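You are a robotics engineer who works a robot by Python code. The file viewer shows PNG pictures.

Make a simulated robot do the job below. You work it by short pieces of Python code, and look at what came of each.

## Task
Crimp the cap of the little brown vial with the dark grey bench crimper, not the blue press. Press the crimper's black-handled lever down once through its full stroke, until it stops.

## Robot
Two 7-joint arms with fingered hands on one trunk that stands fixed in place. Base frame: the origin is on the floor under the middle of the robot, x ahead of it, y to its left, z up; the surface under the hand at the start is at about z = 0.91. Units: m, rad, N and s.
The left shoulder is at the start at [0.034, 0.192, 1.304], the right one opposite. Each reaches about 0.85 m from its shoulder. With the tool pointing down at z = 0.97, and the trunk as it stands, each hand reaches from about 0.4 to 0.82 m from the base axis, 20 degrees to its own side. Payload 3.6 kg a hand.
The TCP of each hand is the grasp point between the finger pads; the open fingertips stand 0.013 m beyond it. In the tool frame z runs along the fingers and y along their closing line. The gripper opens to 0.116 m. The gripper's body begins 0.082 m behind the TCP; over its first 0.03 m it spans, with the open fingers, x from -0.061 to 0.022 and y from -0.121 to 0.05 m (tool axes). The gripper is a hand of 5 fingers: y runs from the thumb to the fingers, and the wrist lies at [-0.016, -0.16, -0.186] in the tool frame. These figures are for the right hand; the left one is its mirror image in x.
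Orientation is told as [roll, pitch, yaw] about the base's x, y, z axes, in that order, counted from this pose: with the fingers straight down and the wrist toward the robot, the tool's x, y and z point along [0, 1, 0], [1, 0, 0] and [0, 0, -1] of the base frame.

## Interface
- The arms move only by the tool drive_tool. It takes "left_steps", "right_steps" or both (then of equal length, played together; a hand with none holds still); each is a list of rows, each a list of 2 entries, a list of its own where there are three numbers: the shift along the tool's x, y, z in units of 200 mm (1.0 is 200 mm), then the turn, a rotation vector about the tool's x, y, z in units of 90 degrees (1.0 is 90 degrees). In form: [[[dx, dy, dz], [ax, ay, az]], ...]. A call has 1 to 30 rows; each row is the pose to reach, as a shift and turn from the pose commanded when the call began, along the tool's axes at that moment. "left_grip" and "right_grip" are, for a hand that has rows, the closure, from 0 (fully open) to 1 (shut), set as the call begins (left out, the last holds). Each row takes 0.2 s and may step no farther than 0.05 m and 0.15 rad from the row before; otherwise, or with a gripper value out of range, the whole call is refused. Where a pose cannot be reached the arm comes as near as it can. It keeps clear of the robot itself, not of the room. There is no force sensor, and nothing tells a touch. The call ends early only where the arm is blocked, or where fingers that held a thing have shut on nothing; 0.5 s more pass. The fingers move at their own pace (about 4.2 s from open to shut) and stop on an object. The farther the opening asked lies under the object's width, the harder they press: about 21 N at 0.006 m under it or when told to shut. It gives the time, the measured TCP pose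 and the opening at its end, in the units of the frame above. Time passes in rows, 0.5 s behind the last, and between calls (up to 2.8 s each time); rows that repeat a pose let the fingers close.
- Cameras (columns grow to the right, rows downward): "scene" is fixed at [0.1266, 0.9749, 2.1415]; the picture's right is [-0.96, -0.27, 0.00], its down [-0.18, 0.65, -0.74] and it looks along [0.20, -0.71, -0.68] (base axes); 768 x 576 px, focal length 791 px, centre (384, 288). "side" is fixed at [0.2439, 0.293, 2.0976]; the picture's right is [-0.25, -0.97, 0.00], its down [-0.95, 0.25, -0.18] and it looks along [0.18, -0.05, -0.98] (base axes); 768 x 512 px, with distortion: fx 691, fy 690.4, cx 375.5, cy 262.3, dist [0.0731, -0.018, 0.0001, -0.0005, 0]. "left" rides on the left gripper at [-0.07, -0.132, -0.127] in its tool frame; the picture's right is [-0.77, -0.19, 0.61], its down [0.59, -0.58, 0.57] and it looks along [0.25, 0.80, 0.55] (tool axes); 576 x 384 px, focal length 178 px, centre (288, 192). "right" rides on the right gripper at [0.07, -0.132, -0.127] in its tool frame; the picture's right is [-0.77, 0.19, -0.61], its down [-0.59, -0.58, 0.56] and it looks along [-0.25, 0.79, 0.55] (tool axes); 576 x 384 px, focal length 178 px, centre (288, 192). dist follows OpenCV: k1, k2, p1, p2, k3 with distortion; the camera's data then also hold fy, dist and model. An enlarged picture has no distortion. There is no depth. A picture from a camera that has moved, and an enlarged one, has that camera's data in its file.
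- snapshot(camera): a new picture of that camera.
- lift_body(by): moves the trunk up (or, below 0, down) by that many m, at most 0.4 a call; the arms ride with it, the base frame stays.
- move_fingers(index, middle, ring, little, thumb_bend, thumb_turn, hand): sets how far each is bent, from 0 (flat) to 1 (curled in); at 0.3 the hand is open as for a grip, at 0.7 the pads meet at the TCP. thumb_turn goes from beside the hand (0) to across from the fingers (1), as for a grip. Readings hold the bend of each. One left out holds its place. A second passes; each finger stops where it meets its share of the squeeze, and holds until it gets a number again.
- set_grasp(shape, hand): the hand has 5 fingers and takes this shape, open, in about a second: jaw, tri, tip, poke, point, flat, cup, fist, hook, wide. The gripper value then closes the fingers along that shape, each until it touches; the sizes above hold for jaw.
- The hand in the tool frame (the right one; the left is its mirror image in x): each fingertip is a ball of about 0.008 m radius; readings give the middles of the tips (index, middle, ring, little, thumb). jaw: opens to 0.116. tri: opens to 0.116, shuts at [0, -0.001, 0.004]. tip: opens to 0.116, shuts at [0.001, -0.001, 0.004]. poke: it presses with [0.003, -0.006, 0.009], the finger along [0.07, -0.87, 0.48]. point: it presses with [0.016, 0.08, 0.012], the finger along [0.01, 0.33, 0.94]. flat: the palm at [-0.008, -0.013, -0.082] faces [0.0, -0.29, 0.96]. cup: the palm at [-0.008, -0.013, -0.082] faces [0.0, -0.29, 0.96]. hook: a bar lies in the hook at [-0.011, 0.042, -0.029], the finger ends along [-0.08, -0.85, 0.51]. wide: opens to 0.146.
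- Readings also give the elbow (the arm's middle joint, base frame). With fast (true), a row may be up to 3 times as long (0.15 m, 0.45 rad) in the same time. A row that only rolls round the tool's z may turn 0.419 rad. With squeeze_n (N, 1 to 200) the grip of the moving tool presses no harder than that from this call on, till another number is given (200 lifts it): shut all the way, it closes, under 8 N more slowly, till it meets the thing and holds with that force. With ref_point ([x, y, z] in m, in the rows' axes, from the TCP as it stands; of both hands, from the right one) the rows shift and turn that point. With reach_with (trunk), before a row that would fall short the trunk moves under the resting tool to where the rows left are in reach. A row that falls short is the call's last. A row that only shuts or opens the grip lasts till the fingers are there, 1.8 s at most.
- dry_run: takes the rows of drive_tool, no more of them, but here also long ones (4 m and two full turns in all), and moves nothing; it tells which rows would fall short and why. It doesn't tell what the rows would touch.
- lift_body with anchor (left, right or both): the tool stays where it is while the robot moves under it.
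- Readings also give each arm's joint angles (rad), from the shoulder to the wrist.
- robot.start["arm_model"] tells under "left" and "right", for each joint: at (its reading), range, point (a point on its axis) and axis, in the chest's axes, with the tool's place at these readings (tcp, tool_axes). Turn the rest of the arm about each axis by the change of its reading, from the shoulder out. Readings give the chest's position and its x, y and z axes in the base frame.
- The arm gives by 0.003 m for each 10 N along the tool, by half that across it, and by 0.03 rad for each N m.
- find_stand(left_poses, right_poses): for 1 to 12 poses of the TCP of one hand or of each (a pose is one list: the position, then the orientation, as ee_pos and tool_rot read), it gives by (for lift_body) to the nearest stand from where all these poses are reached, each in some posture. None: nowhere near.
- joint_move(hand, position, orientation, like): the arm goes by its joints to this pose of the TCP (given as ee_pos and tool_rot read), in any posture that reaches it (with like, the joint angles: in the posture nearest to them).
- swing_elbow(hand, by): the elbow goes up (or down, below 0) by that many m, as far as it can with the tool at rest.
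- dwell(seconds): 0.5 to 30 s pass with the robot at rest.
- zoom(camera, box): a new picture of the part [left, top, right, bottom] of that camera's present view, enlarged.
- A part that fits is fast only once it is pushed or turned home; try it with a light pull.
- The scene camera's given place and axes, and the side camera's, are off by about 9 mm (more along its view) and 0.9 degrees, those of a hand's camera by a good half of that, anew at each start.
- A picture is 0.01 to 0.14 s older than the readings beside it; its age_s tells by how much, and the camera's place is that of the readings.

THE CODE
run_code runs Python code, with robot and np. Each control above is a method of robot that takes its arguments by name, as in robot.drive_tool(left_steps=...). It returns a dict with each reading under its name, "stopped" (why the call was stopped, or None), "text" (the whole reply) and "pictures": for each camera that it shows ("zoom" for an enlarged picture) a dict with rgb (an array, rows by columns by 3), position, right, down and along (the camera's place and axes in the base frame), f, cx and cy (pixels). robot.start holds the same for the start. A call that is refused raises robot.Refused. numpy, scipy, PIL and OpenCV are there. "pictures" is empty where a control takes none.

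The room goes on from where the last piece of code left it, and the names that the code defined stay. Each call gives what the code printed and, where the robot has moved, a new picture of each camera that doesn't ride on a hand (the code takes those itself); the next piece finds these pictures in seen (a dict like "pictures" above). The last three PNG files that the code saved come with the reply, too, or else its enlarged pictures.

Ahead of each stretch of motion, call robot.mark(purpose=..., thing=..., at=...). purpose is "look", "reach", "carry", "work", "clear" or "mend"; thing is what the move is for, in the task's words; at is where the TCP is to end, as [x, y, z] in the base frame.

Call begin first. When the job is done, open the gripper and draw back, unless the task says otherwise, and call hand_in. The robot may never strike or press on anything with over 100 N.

Request:
begin()

```text
The code runs in /workdir/runs/start0.
clock: 0.0
left_ee_pos: [0.383, 0.4803, 1.49]
left_tool_rot: [0.0, 0.001, 0.0]
left_width: 0.1162
left_shape: jaw
left_bend: [0.3, 0.3, 0.3, 0.3, 0.3, 0.98]
left_fingertips: [[-0.0089, 0.0659, 0.0049], [0.01, 0.0657, 0.0048], [0.0286, 0.0665, -0.0005], [0.0435, 0.0659, -0.0194], [-0.0002, -0.0674, 0.0049]]
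left_joint angles: [0.25, 1.976, 0.635, 1.281, 1.841, -1.628, 0.012]
left_elbow: [0.048, 0.469, 1.4459]
right_ee_pos: [0.4326, 0.0086, 1.4798]
right_tool_rot: [-0.001, 0.001, 0.0]
right_width: 0.1158
right_shape: jaw
right_bend: [0.3, 0.3, 0.3, 0.3, 0.3, 0.98]
right_fingertips: [[0.0094, 0.0658, 0.0046], [-0.0103, 0.0657, 0.0053], [-0.0282, 0.066, 0.0002], [-0.0435, 0.0655, -0.0201], [0.0004, -0.0671, 0.0034]]
right_joint angles: [2.093, 0.771, -0.803, 1.702, 1.377, -2.011, 1.293]
right_elbow: [0.2928, -0.2549, 1.5137]
trunk travel left (down, up): [-0.497, 0.266]
chest position: [0.0097, 0.0002, 1.3031]
chest axes: [[0.9995, 0.0, -0.0314], [0.0, 1.0, -0.0003], [0.0314, 0.0003, 0.9995]]
at 0 s; pictures: scene, side
```

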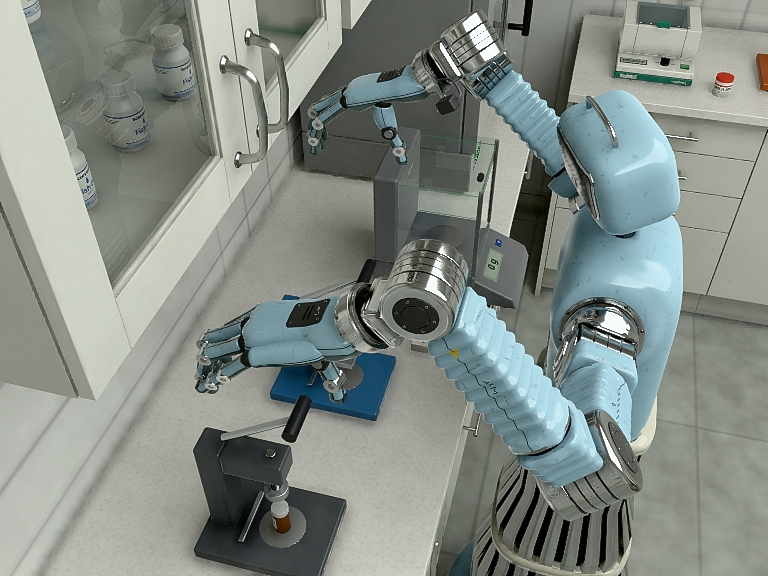

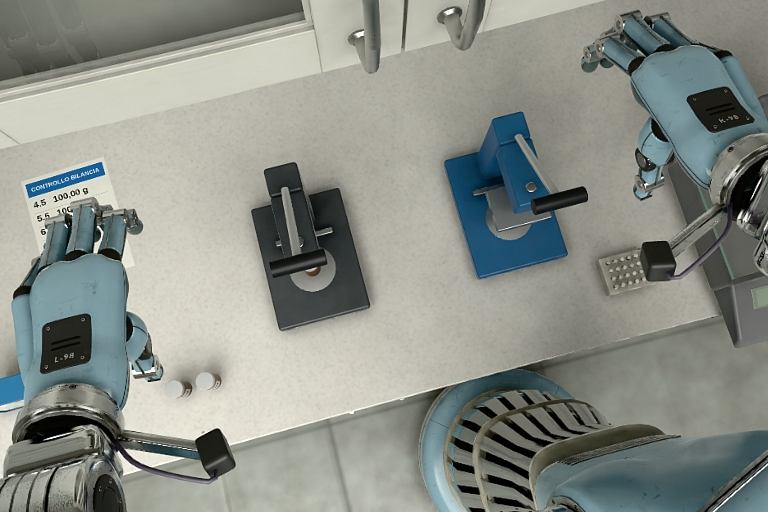

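```python
from PIL import Image
print(robot.start.keys())
for k,v in robot.start['pictures'].items():
    print(k,{a:b for a,b in v.items() if a!='rgb'})
print(robot.start['arm_model'])
z1=robot.zoom(camera='scene',box=[170,380,370,576]); z2=robot.zoom(camera='side',box=[220,150,400,340])
Z1=z1['pictures']['zoom'];Z2=z2['pictures']['zoom']
for z in (Z1,Z2): print({a:b for a,b in z.items() if a!='rgb'}, z['rgb'].shape)
Image.fromarray(Z1['rgb']).save('z1.png');Image.fromarray(Z2['rgb']).save('z2.png')
```

```text
dict_keys(['stopped', 'text', 'clock', 'left_ee_pos', 'left_tool_rot', 'left_width', 'left_shape', 'left_bend', 'left_fingertips', 'left_joint angles', 'left_elbow', 'right_ee_pos', 'right_tool_rot', 'right_width', 'right_shape', 'right_bend', 'right_fingertips', 'right_joint angles', 'right_elbow', 'trunk travel left (down, up)', 'chest position', 'chest axes', 'pictures', 'arm_model'])
scene {'position': array([0.1266, 0.9749, 2.1415]), 'right': array([-0.9638, -0.2666,  0.    ]), 'down': array([-0.1803,  0.6516, -0.7368]), 'along': array([ 0.1965, -0.7101, -0.6761]), 'f': 791.3, 'cx': 384.0, 'cy': 288.0, 'age_s': 0.093}
right {'position': array([0.2979, 0.0795, 1.6066]), 'right': array([ 0.1885, -0.7686,  0.6113]), 'down': array([-0.5779, -0.5901, -0.5638]), 'along': array([ 0.7941, -0.247 , -0.5555]), 'f': 177.9, 'cx': 288.0, 'cy': 192.0, 'age_s': 0.116}
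left {'position': array([0.2507, 0.4118, 1.6157]), 'right': array([-0.1873, -0.7702, -0.6097]), 'down': array([-0.5755,  0.589 , -0.5673]), 'along': array([ 0.7961,  0.2447, -0.5536]), 'f': 177.9, 'cx': 288.0, 'cy': 192.0, 'age_s': 0.103}
side {'position': array([0.2439, 0.293 , 2.0976]), 'right': array([-0.2504, -0.9681,  0.    ]), 'down': array([-0.952 ,  0.2462, -0.182 ]), 'along': array([ 0.1762, -0.0456, -0.9833]), 'f': 691.0, 'cx': 375.5, 'cy': 262.3, 'fy': 690.4, 'dist': array([ 0.0731, -0.018 ,  0.0001, -0.0005,  0.    ]), 'model': 'radial', 'age_s': 0.085}
{'left': {'at': [0.24923, 1.97519, 0.63565, 1.28107, 1.84115, -1.62857, 0.01204], 'range': [[-1.15192, 2.96706], [-0.40143, 2.56563], [-2.56563, 2.56563], [0.03491, 2.51327], [-2.86234, 2.86234], [-2.00713, 2.00713], [-3.00197, 3.00197]], 'point': [[0.0197, 0.1241, 0.0002], [0.0247, 0.192, 0.0008], [0.0223, 0.2781, 0.0373], [0.0351, 0.4707, 0.1436], [0.0844, 0.4977, 0.2222], [0.202, 0.4953, 0.3789], [0.244, 0.4953, 0.3433]], 'axis': [[0.0001, -0.9552, -0.2958], [0.9691, -0.0729, 0.2358], [0.0258, -0.9202, -0.3907], [0.7728, 0.2662, -0.5761], [-0.6003, 0.0123, -0.7997], [-0.008, -0.9999, -0.0094], [-0.7637, 0.0001, 0.6456]], 'slides': [False, False, False, False, False, False, False], 'tcp': [0.3679, 0.4791, 0.1976], 'tool_axes': [[0.0003, 1.0, 0.0002], [0.9995, -0.0003, 0.0313], [0.0313, 0.0002, -0.9995]]}, 'right': {'at': [2.09335, 0.77091, -0.8025, 1.70205, 1.37689, -2.00992, 1.29381], 'range': [[-1.15192, 2.96706], [-0.40143, 2.56563], [-2.56563, 2.56563], [0.03491, 2.51327], [-2.86234, 2.86234], [-2.00713, 2.00713], [-3.00197, 3.00197]], 'point': [[0.0197, -0.125, 0.0001], [0.0371, -0.1842, 0.0289], [0.1094, -0.2124, 0.0812], [0.2762, -0.254, 0.2191], [0.2831, -0.1793, 0.28], [0.2508, -0.0088, 0.3709], [0.2928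, -0.0088, 0.3354]], 'axis': [[-0.0001, -0.9554, 0.2952], [0.4992, -0.2558, -0.8279], [0.7722, -0.3021, 0.559], [-0.6322, -0.4543, 0.6277], [-0.1647, 0.8704, 0.464], [0.6212, -0.2738, 0.7343], [0.7635, 0.0002, -0.6458]], 'slides': [False, False, False, False, False, False, False], 'tcp': [0.4166, 0.0074, 0.1896], 'tool_axes': [[0.0001, 1.0, 0.0004], [0.9995, -0.0001, 0.031], [0.031, 0.0004, -0.9995]]}}
{'position': array([0.1266, 0.9749, 2.1415]), 'right': array([-0.9638, -0.2666,  0.    ]), 'down': array([-0.1803,  0.6516, -0.7368]), 'along': array([ 0.1965, -0.7101, -0.6761]), 'f': 2325.4, 'cx': 719.0, 'cy': -270.4, 'age_s': 0.093} (576, 768, 3)
{'position': array([0.2439, 0.293 , 2.0976]), 'right': array([-0.2504, -0.9681,  0.    ]), 'down': array([-0.952 ,  0.2462, -0.182 ]), 'along': array([ 0.1762, -0.0456, -0.9833]), 'f': 1864.1, 'cx': 559.7, 'cy': 302.5, 'age_s': 0.085} (512, 768, 3)
at 0 s; pictures: z1.png, z2.png
```

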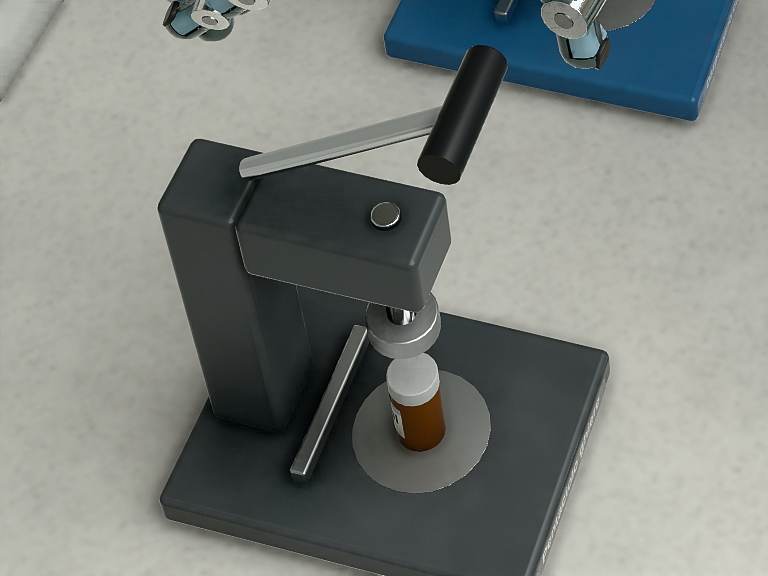

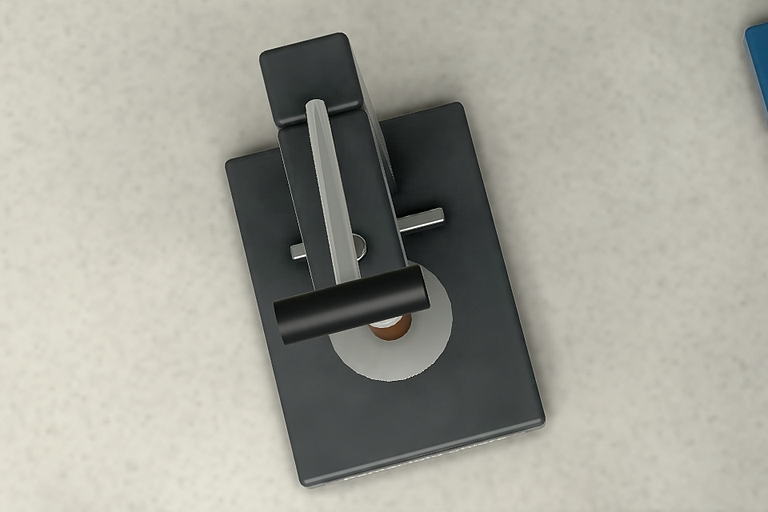

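```python
def zm(cam,box,name):
    z=robot.zoom(camera=cam,box=box)['pictures']['zoom']
    Image.fromarray(z['rgb']).save(name); return z
Z3=zm('side',[130,340,260,430],'z3.png')
Z4=zm('scene',[195,385,335,490],'z4.png')
L=robot.snapshot(camera='left')['pictures']['left']
Image.fromarray(L['rgb']).resize((1152,768)).save('l.png')
```

```text
at 0 s; pictures: z3.png, z4.png, l.png
```

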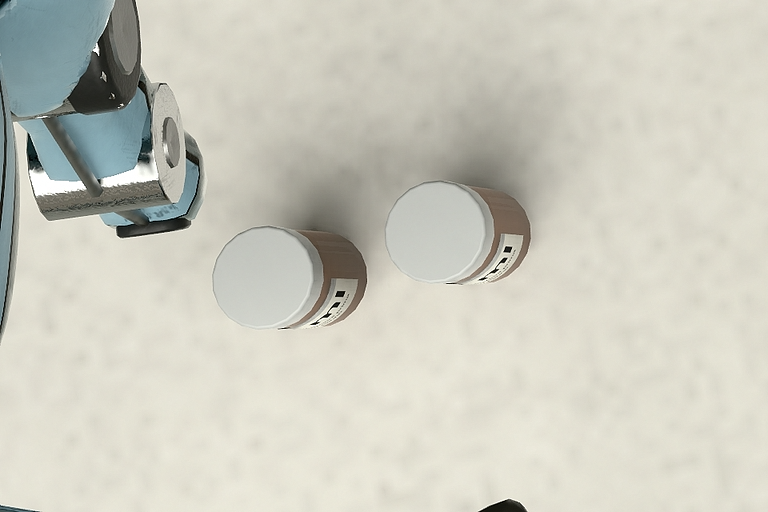

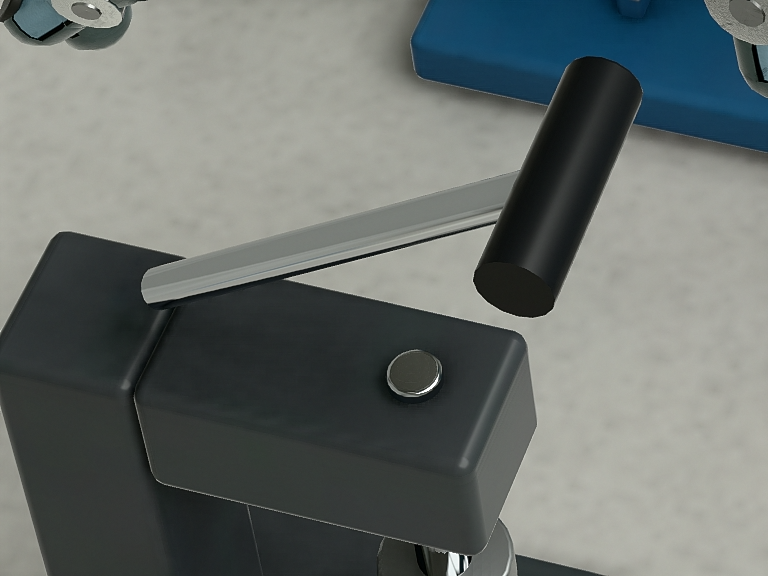

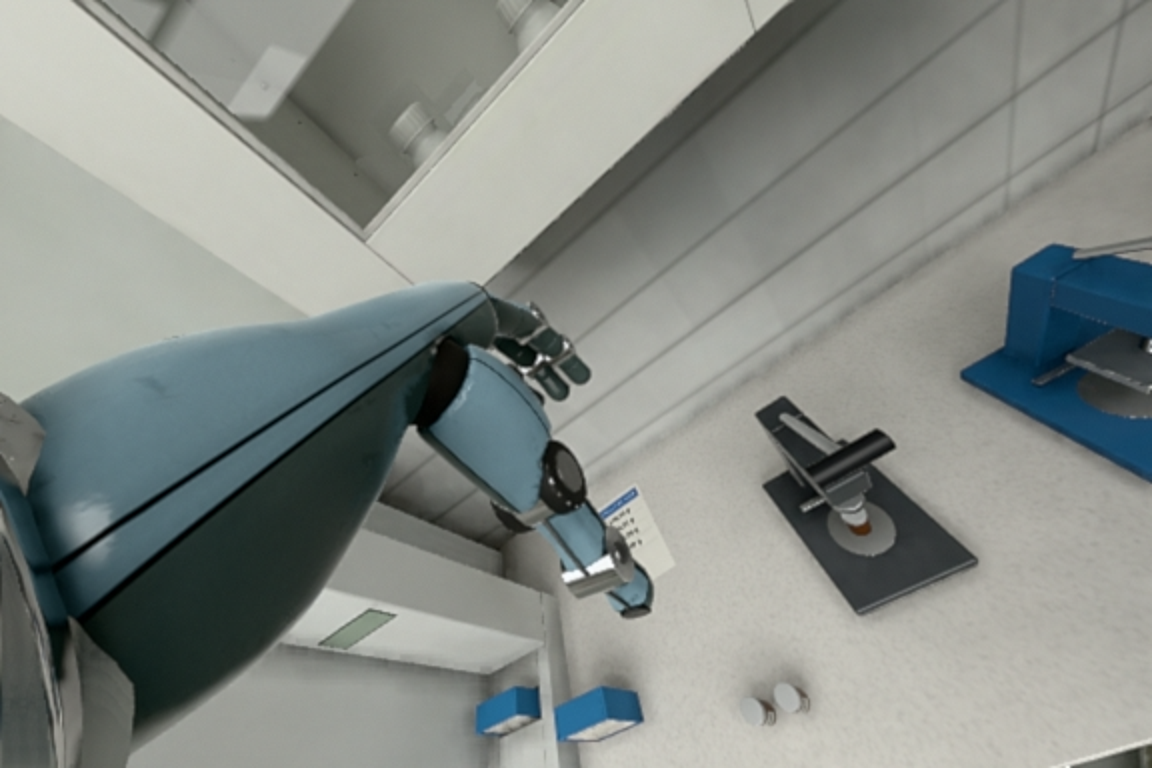

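```python
Z5=zm('left',[355,190,505,315],'z5.png')
R=robot.snapshot(camera='right')['pictures']['right']
Image.fromarray(R['rgb']).resize((1152,768)).save('r.png')
Z6=zm('side',[240,155,360,300],'z6.png')
```

```text
at 0 s; pictures: z5.png, r.png, z6.png
```

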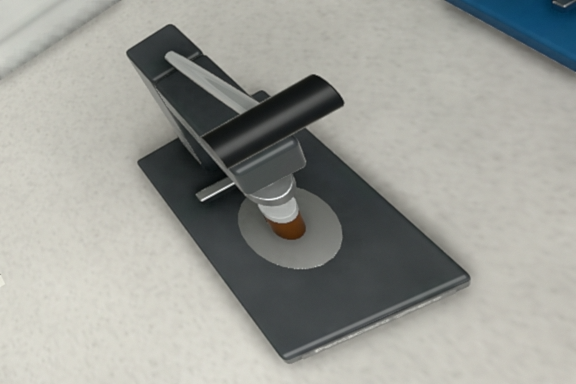

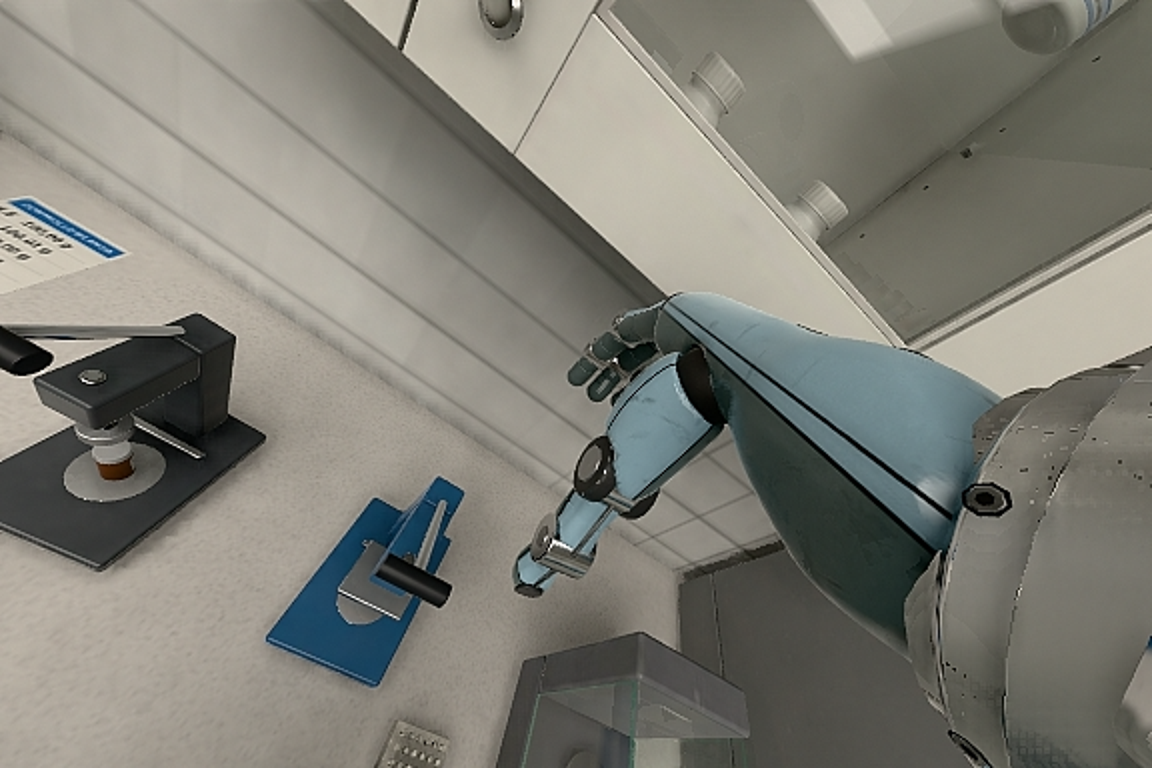

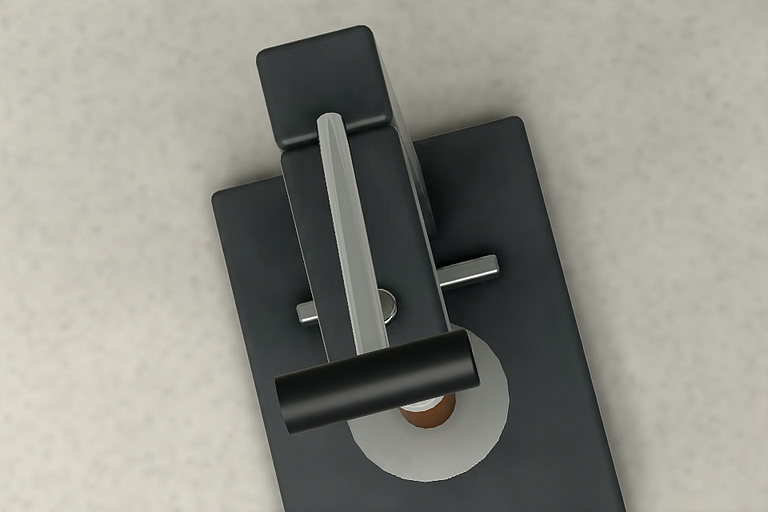

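```python
np.set_printoptions(precision=4,suppress=True)
def ray(c,u,v):
    d=c['along']+c['right']*(u-c['cx'])/c['f']+c['down']*(v-c['cy'])/c['f']
    return np.array(c['position']),d/np.linalg.norm(d)
def tri(*obs):
    A=np.zeros((3,3));b=np.zeros(3);rs=[]
    for c,u,v in obs:
        p,d=ray(c,u,v);M=np.eye(3)-np.outer(d,d);A+=M;b+=M@p;rs.append((p,M))
    x=np.linalg.solve(A,b)
    return x,np.array([np.linalg.norm(M@(x-p)) for p,M in rs])
def proj(c,x):
    d=np.array(x)-c['position'];w=d@c['along']
    return np.array([c['cx']+c['f']*(d@c['right'])/w,c['cy']+c['f']*(d@c['down'])/w])
def onz(c,u,v,z):
    p,d=ray(c,u,v);return p+d*(z-p[2])/d[2]
Z7=zm('right',[0,145,150,295],'z7.png')
print('handle +y end',tri((Z4,514,289),(Z6,283,405),(Z5,208,151)))
print('handle -y end',tri((Z4,604,84),(Z6,473,358),(Z5,329,90)))
print('pivot',tri((Z4,148,287),(Z6,330,118),(Z5,169,56),(R,183/2,331/2)))
print('ram top',tri((Z4,414,372),(Z6,380,306),(R,92/2,375/2)))
print('base near-right',tri((Z1,608,353),(Z2,546,421),(Z5,470,279),(R,101/2,563/2)))
print('base far-left',tri((Z1,161,500),(Z2,225,161),(Z5,138,162)))
print('anvil',tri((Z1,422,431),(Z2,391,320),(Z5,291,227),(R,115/2,472/2)))
print('col far-left',tri((Z1,160,207),(Z2,260,53),(Z5,127,52)))
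print('col far-right',tri((Z1,196,140),(Z2,346,33),(Z5,169,25),(R,235/2,335/2)))
```

```text
handle +y end (array([0.4194, 0.3797, 1.2652]), array([0.0061, 0.0036, 0.0026]))
handle -y end (array([0.4191, 0.3112, 1.2632]), array([0.0075, 0.0033, 0.0046]))
pivot (array([0.549 , 0.343 , 1.1709]), array([0.0056, 0.0068, 0.0033, 0.0043]))
ram top (array([0.4729, 0.3434, 1.1635]), array([0.0039, 0.0071, 0.0035]))
base near-right (array([0.3857, 0.2677, 0.9589]), array([0.0037, 0.0072, 0.0072, 0.0106]))
base far-left (array([0.5942, 0.4204, 0.955 ]), array([0.0065, 0.0046, 0.0035]))
anvil (array([0.47  , 0.3428, 0.9573]), array([0.006 , 0.0063, 0.0056, 0.0055]))
col far-left (array([0.585 , 0.3666, 1.1565]), array([0.0066, 0.004 , 0.004 ]))
col far-right (array([0.5872, 0.3214, 1.1552]), array([0.0055, 0.0057, 0.004 , 0.0041]))
at 0 s; pictures: z7.png
```

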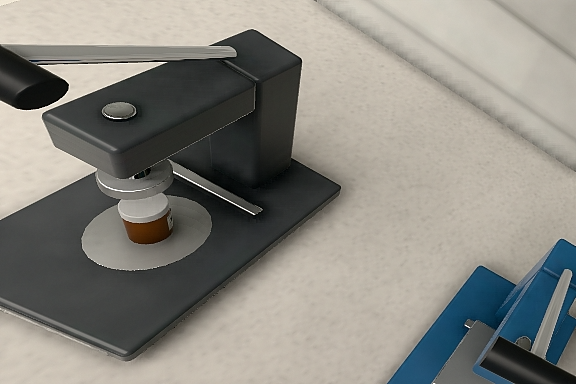

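```python
Z8=zm('side',[425,100,605,290],'z8.png')
Z9=zm('right',[115,230,255,350],'z9.png')
Z10=zm('scene',[255,250,455,430],'z10.png')
```

```text
at 0 s; pictures: z8.png, z9.png, z10.png
```

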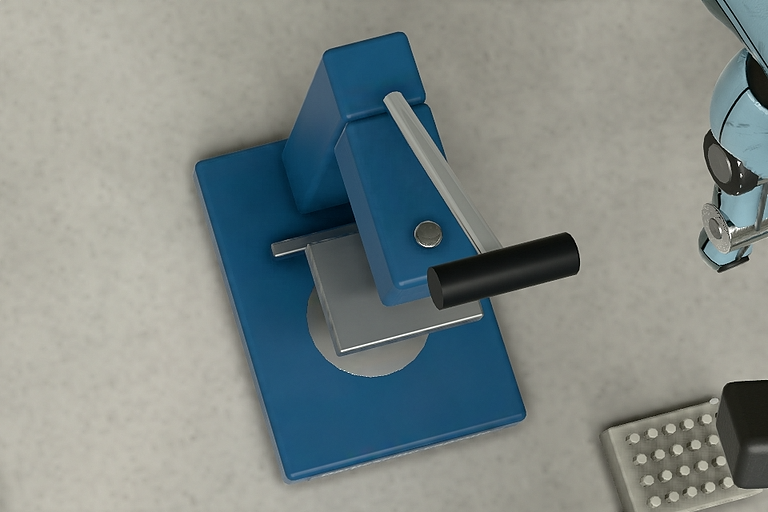

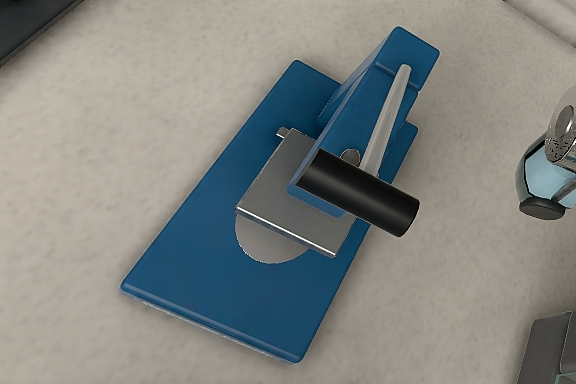

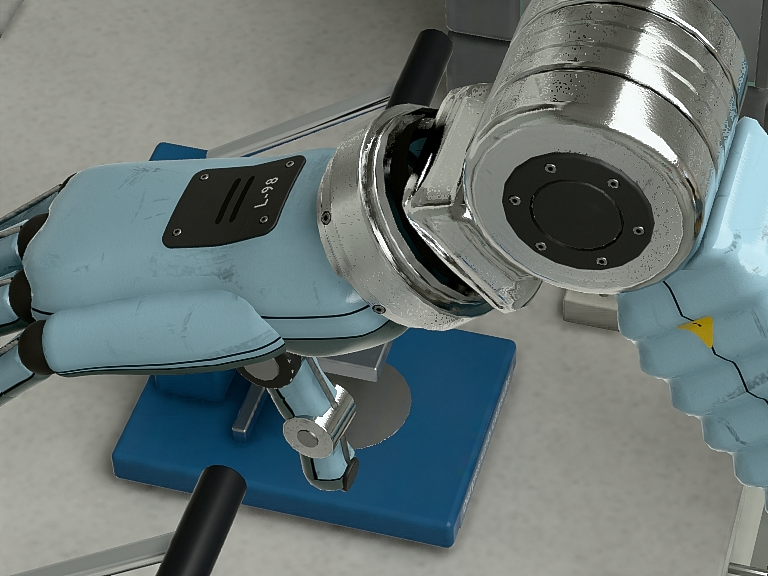

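```python
Z11=zm('side',[0,145,190,280],'z11.png')
Z12=zm('right',[0,85,96,160],'z12.png')
Z13=zm('left',[265,230,415,380],'z13.png')
```

```text
at 0 s; pictures: z11.png, z12.png, z13.png
```

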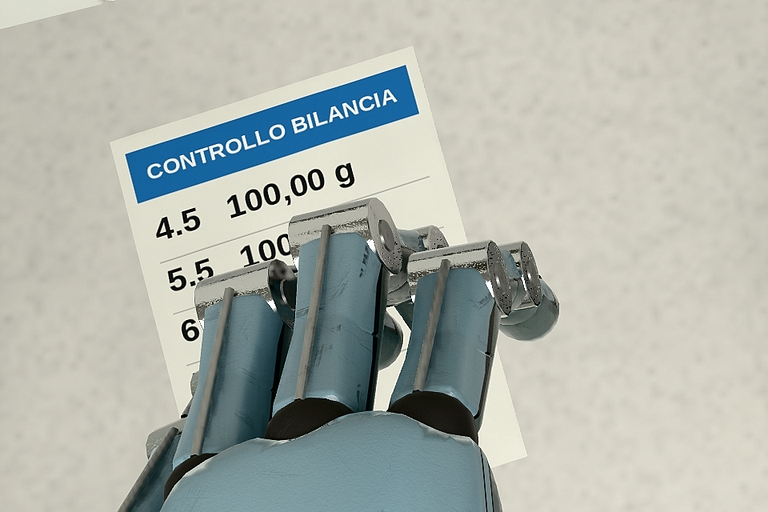

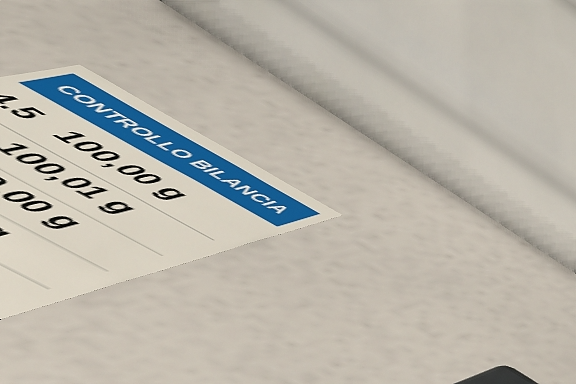

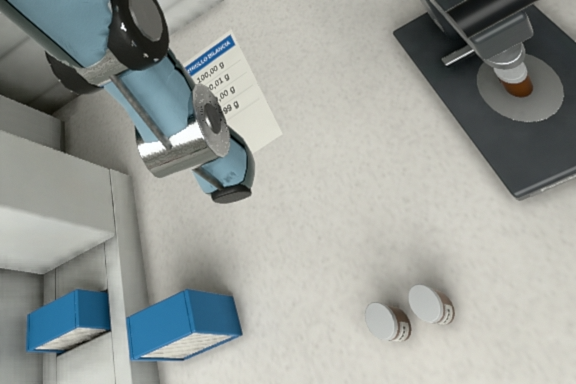

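```python
Z14=zm('left',[456,110,576,250],'z14.png')
Z15=zm('side',[290,0,510,110],'z15.png')
Z16=zm('scene',[40,0,420,410],'z16.png')
```

```text
at 0 s; pictures: z14.png, z15.png, z16.png
```

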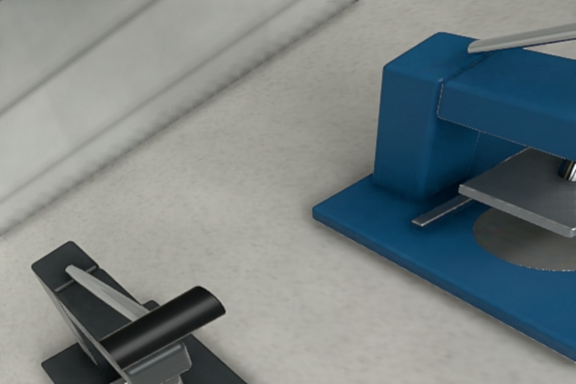

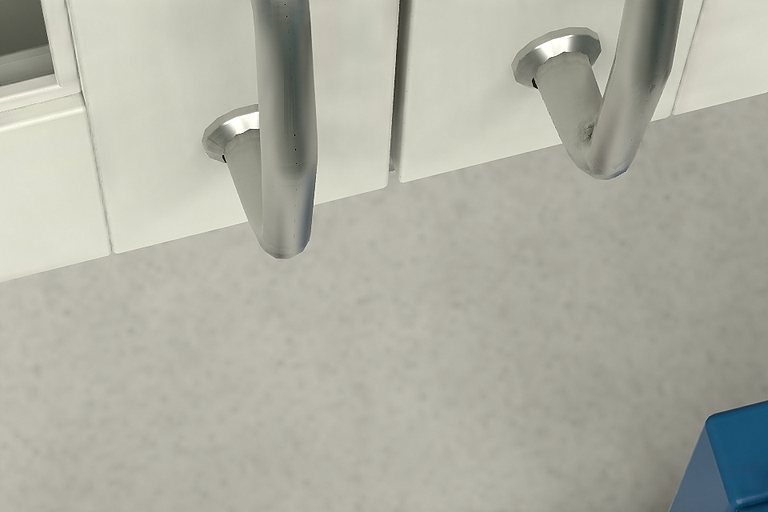

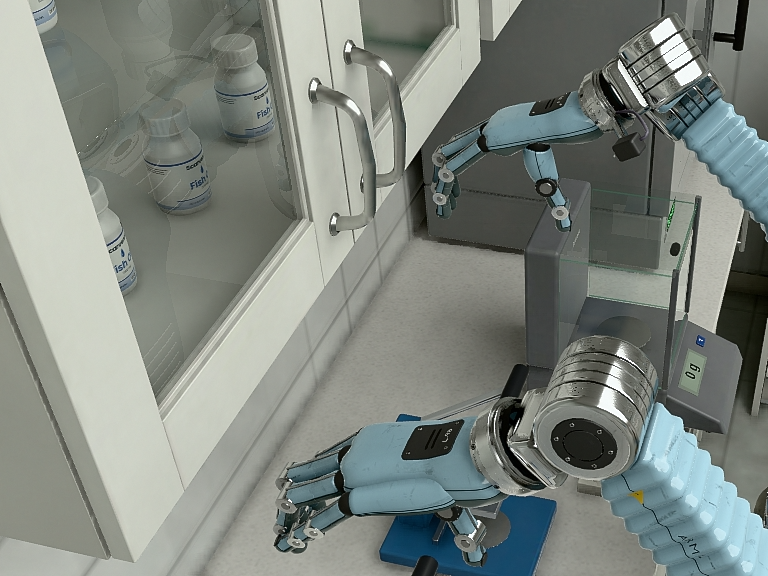

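```python
from scipy.optimize import least_squares
from scipy.spatial.transform import Rotation as Rot
for z in (Z1,Z4,Z10,Z16): z['cam']='scene'
for z in (Z2,Z3,Z6,Z8,Z11,Z15): z['cam']='side'
for z in (L,Z5,Z13,Z14): z['cam']='left'
for z in (R,Z7,Z9,Z12): z['cam']='right'
F0={'scene':791,'side':691,'left':178,'right':178}
P={
'h+':[(Z4,514,289),(Z6,283,405),(Z5,208,151)],
'h-':[(Z4,604,84),(Z6,473,358),(Z5,329,90),(Z7,42,94)],
'piv':[(Z4,148,287),(Z6,330,118),(Z5,169,56),(Z7,231,52)],
'ram':[(Z4,414,372),(Z6,380,306),(Z7,119,109)],
'bnr':[(Z1,608,353),(Z2,546,421),(Z5,470,279),(Z7,129,356)],
'bnl':[(Z2,302,483),(Z5,285,359)],
'bfl':[(Z1,161,500),(Z2,225,161),(Z5,138,162)],
'bfr':[(Z2,461,101),(Z7,341,187)],
'anv':[(Z1,422,431),(Z2,391,320),(Z5,290,226),(Z7,148,232)],
'cfl':[(Z1,160,207),(Z2,260,53),(Z5,127,52),(Z7,250,29)],
'cfr':[(Z1,196,140),(Z2,346,33),(Z5,169,25),(Z7,301,59)],
'Bfl':[(Z8,196,163),(Z9,297,60),(Z10,113,456),(Z14,313,208)],
'Bnl':[(Z8,287,478),(Z9,120,288),(Z10,453,526)],
'Bnr':[(Z8,526,416),(Z9,300,360),(Z10,515,342)],
'Bcfr':[(Z8,405,32),(Z9,439,52),(Z10,160,143),(Z14,440,32)],
'Bcfl':[(Z8,325,52),(Z9,397,26),(Z14,385,67)],
'Bpiv':[(Z8,392,97),(Z9,405,68),(Z14,471,47)],
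'Bh+':[(Z8,436,288),(Z9,307,168)],
'Bh-':[(Z8,571,253),(Z9,409,218),(Z10,435,42)],
'pap1':[(Z11,413,46),(Z12,342,215),(Z13,231,30)],
'pap2':[(Z11,110,142),(Z12,79,65)],
'pap3':[(Z11,527,456),(Z13,283,134)],
'pap4':[(Z11,419,113),(Z12,272,226)],
'v1':[(Z3,263,277),(Z13,381,321)],
'v2':[(Z3,436,232),(Z13,426,303)],
'cab1':[(Z15,112,254),(Z16,325,287),(L,754/2,32/2)],
'cab2':[(Z15,671,117),(Z16,465,82),(R,514/2,154/2)],
'cab3':[(Z16,185,491),(L,411/2,281/2)],
}
cams=['scene','side','left','right']
def corr(c,q):
    B=np.stack([c['right'],c['down'],c['along']],1)
    B2=B@Rot.from_rotvec(q[3:]).as_matrix()
    d=dict(c);d.update(position=c['position']+B@q[:3],right=B2[:,0],down=B2[:,1],along=B2[:,2]);return d
def BA(P,extra=None):
    names=list(P)
    x0=np.concatenate([np.zeros(24)]+[tri(*P[n])[0] for n in names])
    def res(x):
        Q={c:x[6*i:6*i+6] for i,c in enumerate(cams)}
        X={n:x[24+3*i:27+3*i] for i,n in enumerate(names)}
        r=[];cache={}
        for n in names:
            for c,u,v in P[n]:
                if id(c) not in cache: cache[id(c)]=corr(c,Q[c['cam']])
                s=1.5 if c['f']>1.2*F0[c['cam']] else 0.7
                r+=list((proj(cache[id(c)],X[n])-[u,v])/s)
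        for c in cams:
            k=1 if c in('scene','side') else .55
            r+=list(Q[c][:3]/(k*np.array([.005,.005,.008])))+list(Q[c][3:]/(k*.009))
        for grp in (['bnr','bnl','bfl','bfr','Bfl','Bnl','Bnr'],['pap1','pap2','pap3','pap4'],['h+','h-'],['cab1','cab2','cab3']):
            zs=np.array([X[g][2] for g in grp]);r+=list((zs-zs.mean())/.001)
        r+=list((X['ram'][:2]-X['anv'][:2])/.001)
        if extra: r+=extra(X,Q)
        return np.array(r)
    s=least_squares(res,x0,loss='soft_l1',x_scale=.01)
    C=np.sqrt(np.diag(np.linalg.inv(s.jac.T@s.jac)))
    Q={c:s.x[6*i:6*i+6] for i,c in enumerate(cams)}
    X={n:s.x[24+3*i:27+3*i] for i,n in enumerate(names)}
    print('rms',np.sqrt(np.mean(s.fun**2)),np.abs(s.fun).max())
    for c in cams: print(c,Q[c])
    for i,n in enumerate(names): print(n,X[n],C[24+3*i:27+3*i])
    return X,Q
X,Q=BA(P)
H=(X['h+']+X['h-'])/2;d=H-X['piv'];print(H,np.linalg.norm(d),np.degrees(np.arctan2(d[2],-d[0])))
```

```text
rms 7.0006389305337455 79.82397724418938
scene [ 0.0001  0.0069  0.0037 -0.0004  0.0037  0.0061]
side [-0.0004  0.0018  0.0032  0.0072 -0.0007  0.006 ]
left [-0.0001  0.      0.0069 -0.0015 -0.0021 -0.003 ]
right [ 0.0038 -0.0003 -0.0081 -0.0022 -0.0005 -0.004 ]
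h+ [0.4226 0.3799 1.2583] [0.0047 0.0027 0.0056]
h- [0.4223 0.3118 1.2574] [0.0047 0.0026 0.0056]
piv [0.5487 0.345  1.1703] [0.0057 0.0029 0.0064]
ram [0.4727 0.3447 1.1587] [0.0052 0.0029 0.0065]
bnr [0.3869 0.2669 0.9486] [0.0051 0.0033 0.0087]
bnl [0.3875 0.4208 0.9491] [0.0051 0.0034 0.0087]
bfl [0.5987 0.4207 0.9493] [0.0065 0.0034 0.0087]
bfr [0.5993 0.2668 0.9491] [0.0066 0.0034 0.0087]
anv [0.4723 0.3443 0.952 ] [0.0055 0.0031 0.0085]
cfl [0.5872 0.3675 1.1538] [0.006  0.003  0.0066]
cfr [0.5882 0.3223 1.152 ] [0.006  0.003  0.0067]
Bfl [0.599  0.0769 0.9491] [0.0068 0.0042 0.0087]
Bnl [0.3856 0.0771 0.9495] [0.0053 0.0041 0.0087]
Bnr [ 0.387  -0.0765  0.9489] [0.0055 0.0053 0.0088]
Bcfr [ 0.5892 -0.0224  1.1213] [0.0065 0.0046 0.0074]
Bcfl [0.5881 0.0241 1.1235] [0.0065 0.0042 0.0075]
Bpiv [0.5491 0.0015 1.1403] [0.0062 0.0043 0.0072]
Bh+ [0.423  0.0351 1.2237] [0.0053 0.004  0.008 ]
Bh- [ 0.4227 -0.0319  1.2278] [0.0052 0.0045 0.0065]
pap1 [0.7686 0.6522 0.9198] [0.008  0.005  0.0097]
pap2 [0.7588 0.7968 0.9195] [0.0079 0.0062 0.0097]
pap3 [0.5628 0.6383 0.9199] [0.0062 0.0046 0.0098]
pap4 [0.7345 0.656  0.9201] [0.0077 0.005  0.0097]
v1 [0.3364 0.6009 0.9752] [0.0059 0.0112 0.0388]
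v2 [0.3347 0.5478 0.9915] [0.0056 0.0084 0.0339]
cab1 [0.5118 0.2697 1.5534] [0.005  0.0025 0.0039]
cab2 [0.5101 0.1308 1.5565] [0.0052 0.003  0.0041]
cab3 [0.5007 0.5331 1.5707] [0.0052 0.0039 0.0046]
[0.4224 0.3458 1.2579] 0.1537039129228404 34.74398921989051
at 0 s; pictures: none, as the robot has not moved
```

```python
def report(P,X,Q,th=3):
    for n in P:
        for c,u,v in P[n]:
            e=proj(corr(c,Q[c['cam']]),X[n])-[u,v]
            if np.abs(e).max()>th: print('  res',n,c['cam'],e)
report(P,X,Q)
P['cab3']=[(Z16,185,491),(Z11,104,3)]
X,Q=BA(P); report(P,X,Q)
H=(X['h+']+X['h-'])/2;d=H-X['piv'];print(H,np.linalg.norm(d),np.degrees(np.arctan2(d[2],-d[0])))
```

```text
res h+ left [4.2143 0.7378]
  res Bnl side [4.0876 1.5337]
  res cab2 scene [-81.7529 119.736 ]
  res cab3 left [ 1.6903 17.1656]
rms 6.781803312157471 80.59179885481979
scene [-0.      0.0072  0.0025 -0.0015  0.0032  0.007 ]
side [ 0.0006  0.001   0.0041  0.0063 -0.0037  0.0066]
left [-0.0009 -0.0003  0.0064 -0.0022 -0.0041 -0.0005]
right [ 0.0026  0.0005 -0.0063 -0.0013 -0.0027 -0.0012]
h+ [0.4232 0.3813 1.2572] [0.0044 0.0026 0.0054]
h- [0.423  0.3131 1.2563] [0.0045 0.0025 0.0053]
piv [0.5494 0.3466 1.1694] [0.0053 0.0028 0.0061]
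ram [0.4733 0.3465 1.1578] [0.0049 0.0028 0.0062]
bnr [0.3874 0.2692 0.9482] [0.0049 0.003  0.0082]
bnl [0.3879 0.4233 0.9487] [0.0049 0.0032 0.0082]
bfl [0.5993 0.423  0.949 ] [0.0062 0.0033 0.0082]
bfr [0.5997 0.2691 0.9487] [0.0063 0.0033 0.0082]
anv [0.4729 0.3465 0.9513] [0.0052 0.003  0.008 ]
cfl [0.5879 0.3692 1.1531] [0.0057 0.0029 0.0062]
cfr [0.5889 0.324  1.1512] [0.0057 0.0029 0.0063]
Bfl [0.5993 0.0794 0.9487] [0.0064 0.004  0.0082]
Bnl [0.3861 0.0795 0.9492] [0.005  0.0038 0.0082]
Bnr [ 0.3873 -0.0736  0.9486] [0.0052 0.0048 0.0083]
Bcfr [ 0.5892 -0.0202  1.1208] [0.0061 0.0043 0.007 ]
Bcfl [0.5881 0.0262 1.1231] [0.0061 0.0039 0.0071]
Bpiv [0.5491 0.0037 1.14  ] [0.0058 0.004  0.0069]
Bh+ [0.4235 0.0367 1.2224] [0.005  0.0037 0.0078]
Bh- [ 0.423 -0.03   1.227] [0.0049 0.0041 0.0062]
pap1 [0.769  0.6545 0.9203] [0.0076 0.0049 0.0092]
pap2 [0.7593 0.7993 0.9201] [0.0076 0.006  0.0092]
pap3 [0.5632 0.6407 0.9204] [0.006  0.0045 0.0092]
pap4 [0.7349 0.6583 0.9206] [0.0074 0.0049 0.0092]
v1 [0.3374 0.6049 0.9695] [0.0056 0.0104 0.035 ]
v2 [0.3361 0.5526 0.9805] [0.0055 0.0084 0.0336]
cab1 [0.512  0.2702 1.5534] [0.0046 0.0024 0.0036]
cab2 [0.5114 0.1309 1.5537] [0.0047 0.0028 0.0036]
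cab3 [0.5118 0.5218 1.5539] [0.0045 0.0031 0.0036]
  res h+ left [4.4861 1.0796]
  res Bnl side [4.1585 1.3591]
  res cab2 scene [-82.2219 120.8877]
[0.4231 0.3472 1.2567] 0.15354365764982714 34.656896116942995
at 0 s; pictures: none, as the robot has not moved
```

```python
P['cab2']=[P['cab2'][0],P['cab2'][2]]
import io,contextlib
with contextlib.redirect_stdout(io.StringIO()): X,Q=BA(P)
H=(X['h+']+X['h-'])/2;print(H,X['piv'],X['pap1'])
R0=np.array([[0,1,0],[1,0,0],[0,0,-1.]]).T
def Rm(rpy): return Rot.from_euler('xyz',rpy).as_matrix()@R0
PALM=np.array([0.008,-0.013,-0.082])
PIV=np.array([0.549,0.347,1.168]);LL=0.154;RH=0.012
def palm_pose(pp,tilt,yaw):
    Rr=Rm([0,-np.radians(16.8+tilt),np.radians(yaw)]);return np.array(pp)-Rr@PALM,Rr
def arc_pose(a,tilt,yaw,gap=0):
    a=np.radians(a);h=PIV+LL*np.array([-np.cos(a),0,np.sin(a)])
    _,Rr=palm_pose(h,tilt,yaw);n=Rr@np.array([0,-0.289,0.957])
    return palm_pose(h-n*(RH+gap),tilt,yaw)
def rows(cur,poses):
    p0,Rc=cur
    return [[list(map(float,Rc.T@(p-p0)/0.2)),list(map(float,Rot.from_matrix(Rc.T@Rr).as_rotvec()/(np.pi/2)))] for p,Rr in poses]
cur=(np.array(robot.start['left_ee_pos']),Rm(robot.start['left_tool_rot']))
for yaw in (0,-15,-30):
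    ps=[palm_pose([0.41,0.347,1.42],0,yaw),arc_pose(34.5,0,yaw),arc_pose(15,6,yaw),arc_pose(0,12,yaw),arc_pose(-10,20,yaw),arc_pose(-20,33,yaw)]
    r=robot.dry_run(left_steps=rows(cur,ps));print(yaw,r['text'])
```

```text
[0.4229 0.3468 1.2571] [0.5491 0.3462 1.1699] [0.7683 0.6534 0.9211]
0 every row is in reach
left fingertips at the last pose, as now bent (base frame): [[0.516, 0.329, 1.13], [0.516, 0.348, 1.13], [0.512, 0.366, 1.133], [0.497, 0.382, 1.146], [0.429, 0.338, 1.029]]
-15 every row is in reach
left fingertips at the last pose, as now bent (base frame): [[0.508, 0.301, 1.13], [0.513, 0.319, 1.13], [0.514, 0.338, 1.133], [0.503, 0.357, 1.146], [0.427, 0.332, 1.029]]
-30 every row is in reach
left fingertips at the last pose, as now bent (base frame): [[0.493, 0.276, 1.13], [0.502, 0.292, 1.13], [0.508, 0.31, 1.133], [0.503, 0.331, 1.146], [0.422, 0.327, 1.029]]
at 0 s; pictures: scene, side
```

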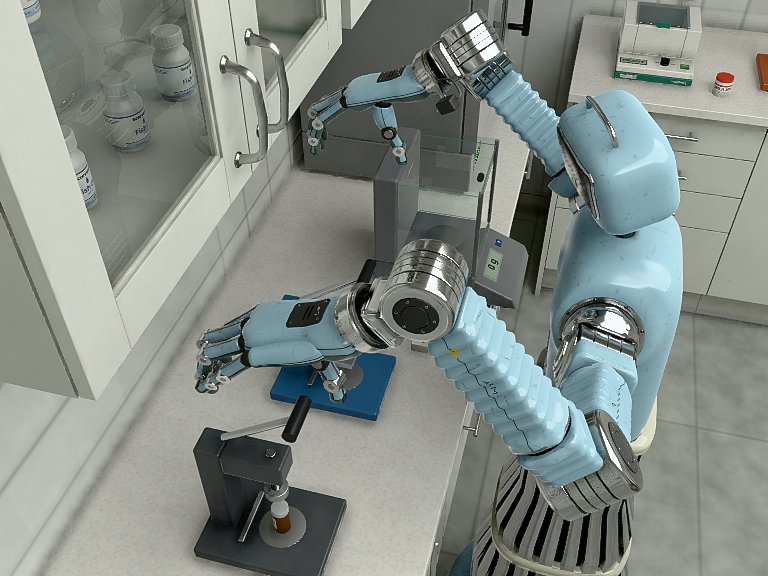

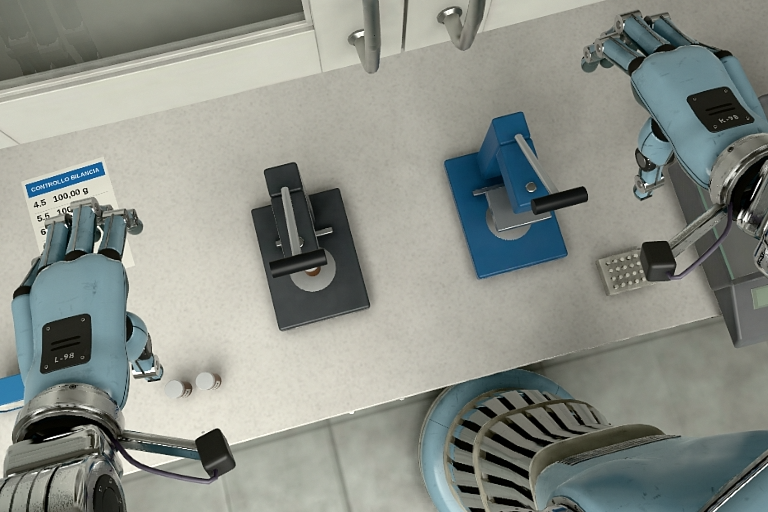

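```python
AM=robot.start['arm_model']['left']
CP=np.array(robot.start['chest position']);CA=np.array(robot.start['chest axes']).T
def fk(q):
    T=np.eye(4);pts=[]
    for i in range(7):
        a=np.array(AM['axis'][i]);a/=np.linalg.norm(a);p=np.array(AM['point'][i])
        pts.append(CP+CA@(T[:3,:3]@p+T[:3,3]))
        Rr=Rot.from_rotvec(a*(q[i]-AM['at'][i])).as_matrix();E=np.eye(4);E[:3,:3]=Rr;E[:3,3]=p-Rr@p;T=T@E
    return CP+CA@(T[:3,:3]@AM['tcp']+T[:3,3]),CA@T[:3,:3]@np.array(AM['tool_axes']).T,pts
def jac(q):
    p,Rr,_=fk(q);J=np.zeros((6,7))
    for i in range(7):
        d=q.copy();d[i]+=1e-5;p2,R2,_=fk(d);J[:3,i]=(p2-p)/1e-5;J[3:,i]=Rot.from_matrix(R2@Rr.T).as_rotvec()/1e-5
    return J
def ik(q,pose):
    for _ in range(6):
        p,Rr,_=fk(q);e=np.r_[pose[0]-p,Rot.from_matrix(pose[1]@Rr.T).as_rotvec()];J=jac(q)
        q=q+J.T@np.linalg.solve(J@J.T+1e-5*np.eye(6),e)
    return q
def interp(a,b,s):
    return a[0]+(b[0]-a[0])*s, a[1]@Rot.from_rotvec(s*Rot.from_matrix(a[1].T@b[1]).as_rotvec()).as_matrix()
print(fk(np.array(AM['at']))[:2])
for yaw in (0,-15,-30,-45):
    ps=[cur,palm_pose([0.41,0.347,1.42],0,yaw),arc_pose(34.5,0,yaw),arc_pose(15,6,yaw),arc_pose(0,12,yaw),arc_pose(-10,20,yaw),arc_pose(-20,33,yaw)]
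    q=np.array(AM['at']);print('yaw',yaw)
    for a,b in zip(ps,ps[1:]):
        for s in np.linspace(0,1,6)[1:]: q=ik(q,interp(a,b,s))
        print(q.round(2),'elbow',fk(q)[2][3].round(2),'smin',np.linalg.svd(jac(q))[1][-1].round(3))
print('crimp head/cap')
cz=lambda c:corr(c,Q[c['cam']])
def onx(c,u,v,x):
    p,d=ray(c,u,v);return p+d*(x-p[0])/d[0]
def ony(c,u,v,y):
    p,d=ray(c,u,v);return p+d*(y-p[1])/d[1]
for n,u,v in [('captop',412,373),('headbot',405,329),('headtop',402,315),('vialbot',423,430),('ramtop',385,214)]: print(n,ony(cz(Z1),u,v,0.3465))
print('head front',ony(cz(Z4),497,402,0.3465),'handle r',np.hypot(555-473,298-280)/2/Z4['f']*((X['h+']-Z4['position'])@Z4['along']))
```

```text
(array([0.3836, 0.4794, 1.4889]), array([[ 0.0003,  1.    , -0.0001],
       [ 1.    , -0.0003, -0.0001],
       [-0.0001, -0.0001, -1.    ]]))
yaw 0
[ 0.21  1.44  0.63  2.24  1.25 -1.39  0.64] elbow [0.08 0.5  1.28] smin 0.12
[-0.06  1.09  0.46  2.38  0.85 -1.19  0.57] elbow [0.04 0.48 1.17] smin 0.128
[-0.24  0.89  0.44  2.45  0.67 -0.98  0.47] elbow [-0.01  0.44  1.12] smin 0.129
[-0.33  0.73  0.36  2.41  0.53 -0.75  0.37] elbow [-0.05  0.41  1.09] smin 0.139
[-0.36  0.61  0.28  2.31  0.44 -0.48  0.28] elbow [-0.06  0.37  1.06] smin 0.152
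[-0.35  0.5   0.2   2.13  0.37 -0.08  0.19] elbow [-0.06  0.34  1.04] smin 0.169
yaw -15
[ 0.23  1.34  0.67  2.12  1.47 -1.34  0.3 ] elbow [0.09 0.5  1.26] smin 0.139
[-0.03  0.99  0.55  2.26  1.19 -1.15  0.12] elbow [0.04 0.46 1.14] smin 0.15
[-0.19  0.79  0.56  2.31  1.14 -0.99 -0.05] elbow [-0.01  0.42  1.1 ] smin 0.139
[-0.27  0.64  0.5   2.27  1.17 -0.8  -0.27] elbow [-0.04  0.39  1.07] smin 0.124
[-0.3   0.55  0.44  2.19  1.32 -0.6  -0.56] elbow [-0.05  0.36  1.05] smin 0.099
[-0.25  0.35  0.43  2.02  1.8  -0.56 -1.22] elbow [-0.04  0.31  1.02] smin 0.109
yaw -30
[ 0.28  1.3   0.65  1.97  1.72 -1.35 -0.03] elbow [0.1  0.49 1.25] smin 0.143
[ 0.03  0.97  0.58  2.1   1.51 -1.21 -0.25] elbow [0.06 0.46 1.14] smin 0.176
[-0.11  0.78  0.61  2.15  1.51 -1.12 -0.43] elbow [0.02 0.42 1.09] smin 0.166
[-0.16  0.62  0.59  2.11  1.55 -1.04 -0.65] elbow [-0.    0.39  1.06] smin 0.16
[-0.16  0.47  0.58  2.03  1.66 -1.   -0.9 ] elbow [-0.01  0.35  1.03] smin 0.158
[-0.1   0.3   0.61  1.87  1.86 -1.02 -1.25] elbow [0.01 0.3  1.01] smin 0.16
yaw -45
[ 0.35  1.32  0.56  1.8   1.96 -1.41 -0.33] elbow [0.11 0.49 1.25] smin 0.132
[ 0.1   1.01  0.53  1.91  1.79 -1.31 -0.55] elbow [0.07 0.46 1.15] smin 0.168
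[-0.03  0.84  0.58  1.96  1.79 -1.26 -0.71] elbow [0.04 0.44 1.11] smin 0.177
[-0.07  0.7   0.57  1.92  1.82 -1.23 -0.88] elbow [0.02 0.4  1.07] smin 0.174
[-0.07  0.57  0.57  1.84  1.88 -1.23 -1.06] elbow [0.02 0.37 1.05] smin 0.17
[-0.01  0.41  0.6   1.68  2.01 -1.27 -1.3 ] elbow [0.04 0.33 1.02] smin 0.16
crimp head/cap
captop [0.4733 0.3465 1.0119]
headbot [0.473  0.3465 1.055 ]
headtop [0.4734 0.3465 1.0681]
vialbot [0.4724 0.3465 0.9535]
ramtop [0.4733 0.3465 1.1585]
head front [0.4497 0.3465 1.1534] handle r 0.010421402956649698
at 0 s; pictures: none, as the robot has not moved
```

```python
YAW=-20
hov=palm_pose([0.415,0.350,1.41],0,YAW)
def ease(n):
    t=np.arange(1,n+1)/n;return t*t*(3-2*t)
robot.mark(purpose='reach',thing="the dark grey crimper's black-handled lever",at=list(map(float,arc_pose(34.5,0,YAW)[0])))
r=robot.drive_tool(left_steps=rows(cur,[interp(cur,hov,s) for s in ease(9)]));cur=hov
print(r['text'])
if not r['stopped']:
    r=robot.set_grasp(shape='flat',hand='left');print(r['text'])
print(hov[0])
L2=robot.snapshot(camera='left')['pictures']['left'];L2['cam']='left'
Image.fromarray(L2['rgb']).resize((1152,768)).save('l.png')
```

```text
clock: 2.2
left_ee_pos: [0.4484, 0.3295, 1.3349]
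left_tool_rot: [-0.001, -0.297, -0.345]
left_width: 0.1162
left_shape: jaw
left_bend: [0.3, 0.3, 0.3, 0.3, 0.3, 0.98]
left_fingertips: [[-0.0089, 0.0659, 0.0049], [0.01, 0.0657, 0.0048], [0.0286, 0.0665, -0.0005], [0.0435, 0.0659, -0.0194], [-0.0002, -0.0674, 0.0049]]
left_joint angles: [0.201, 1.321, 0.656, 2.077, 1.543, -1.286, 0.169]
left_elbow: [0.0825, 0.496, 1.2524]
right_ee_pos: [0.4315, 0.0088, 1.4798]
right_tool_rot: [-0.001, 0.003, 0.0]
right_width: 0.1158
right_shape: jaw
right_bend: [0.3, 0.3, 0.3, 0.3, 0.3, 0.98]
right_fingertips: [[0.0094, 0.0658, 0.0046], [-0.0103, 0.0657, 0.0053], [-0.0282, 0.066, 0.0002], [-0.0435, 0.0655, -0.0201], [0.0004, -0.0671, 0.0034]]
right_joint angles: [2.093, 0.77, -0.803, 1.703, 1.377, -2.011, 1.295]
right_elbow: [0.2929, -0.2542, 1.5146]
left joints allow a turn about the tool's z of: [1.396, -2.094]
trunk travel left (down, up): [-0.497, 0.266]
chest position: [0.0099, 0.0001, 1.3035]
chest axes: [[0.9995, 0.0, -0.0314], [0.0, 1.0, -0.0003], [0.0314, 0.0003, 0.9995]]
clock: 3.1
left_ee_pos: [0.4481, 0.3296, 1.3351]
left_tool_rot: [-0.003, -0.297, -0.345]
left_width: 0.108
left_shape: flat
left_bend: [0.01, 0.02, 0.02, 0.04, 0.79, 0.07]
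left_fingertips: [[-0.0132, 0.1141, -0.0347], [0.0114, 0.126, -0.0279], [0.0349, 0.1145, -0.0298], [0.0584, 0.0826, -0.0399], [-0.0497, 0.0454, -0.0585]]
left_joint angles: [0.201, 1.321, 0.656, 2.075, 1.545, -1.286, 0.169]
left_elbow: [0.0825, 0.496, 1.2524]
right_ee_pos: [0.4314, 0.0087, 1.48]
right_tool_rot: [-0.001, 0.001, 0.0]
right_width: 0.1158
right_shape: jaw
right_bend: [0.3, 0.3, 0.3, 0.3, 0.3, 0.98]
right_fingertips: [[0.0094, 0.0658, 0.0046], [-0.0103, 0.0657, 0.0053], [-0.0282, 0.066, 0.0002], [-0.0435, 0.0655, -0.0201], [0.0004, -0.0671, 0.0034]]
right_joint angles: [2.093, 0.771, -0.803, 1.703, 1.377, -2.011, 1.295]
right_elbow: [0.2918, -0.2565, 1.5152]
trunk travel left (down, up): [-0.497, 0.266]
chest position: [0.0098, 0.0002, 1.3035]
chest axes: [[0.9995, 0.0, -0.0313], [0.0, 1.0, -0.0003], [0.0313, 0.0003, 0.9995]]
[0.4462 0.3301 1.3353]
at 3 s; pictures: scene, side, l.png
```

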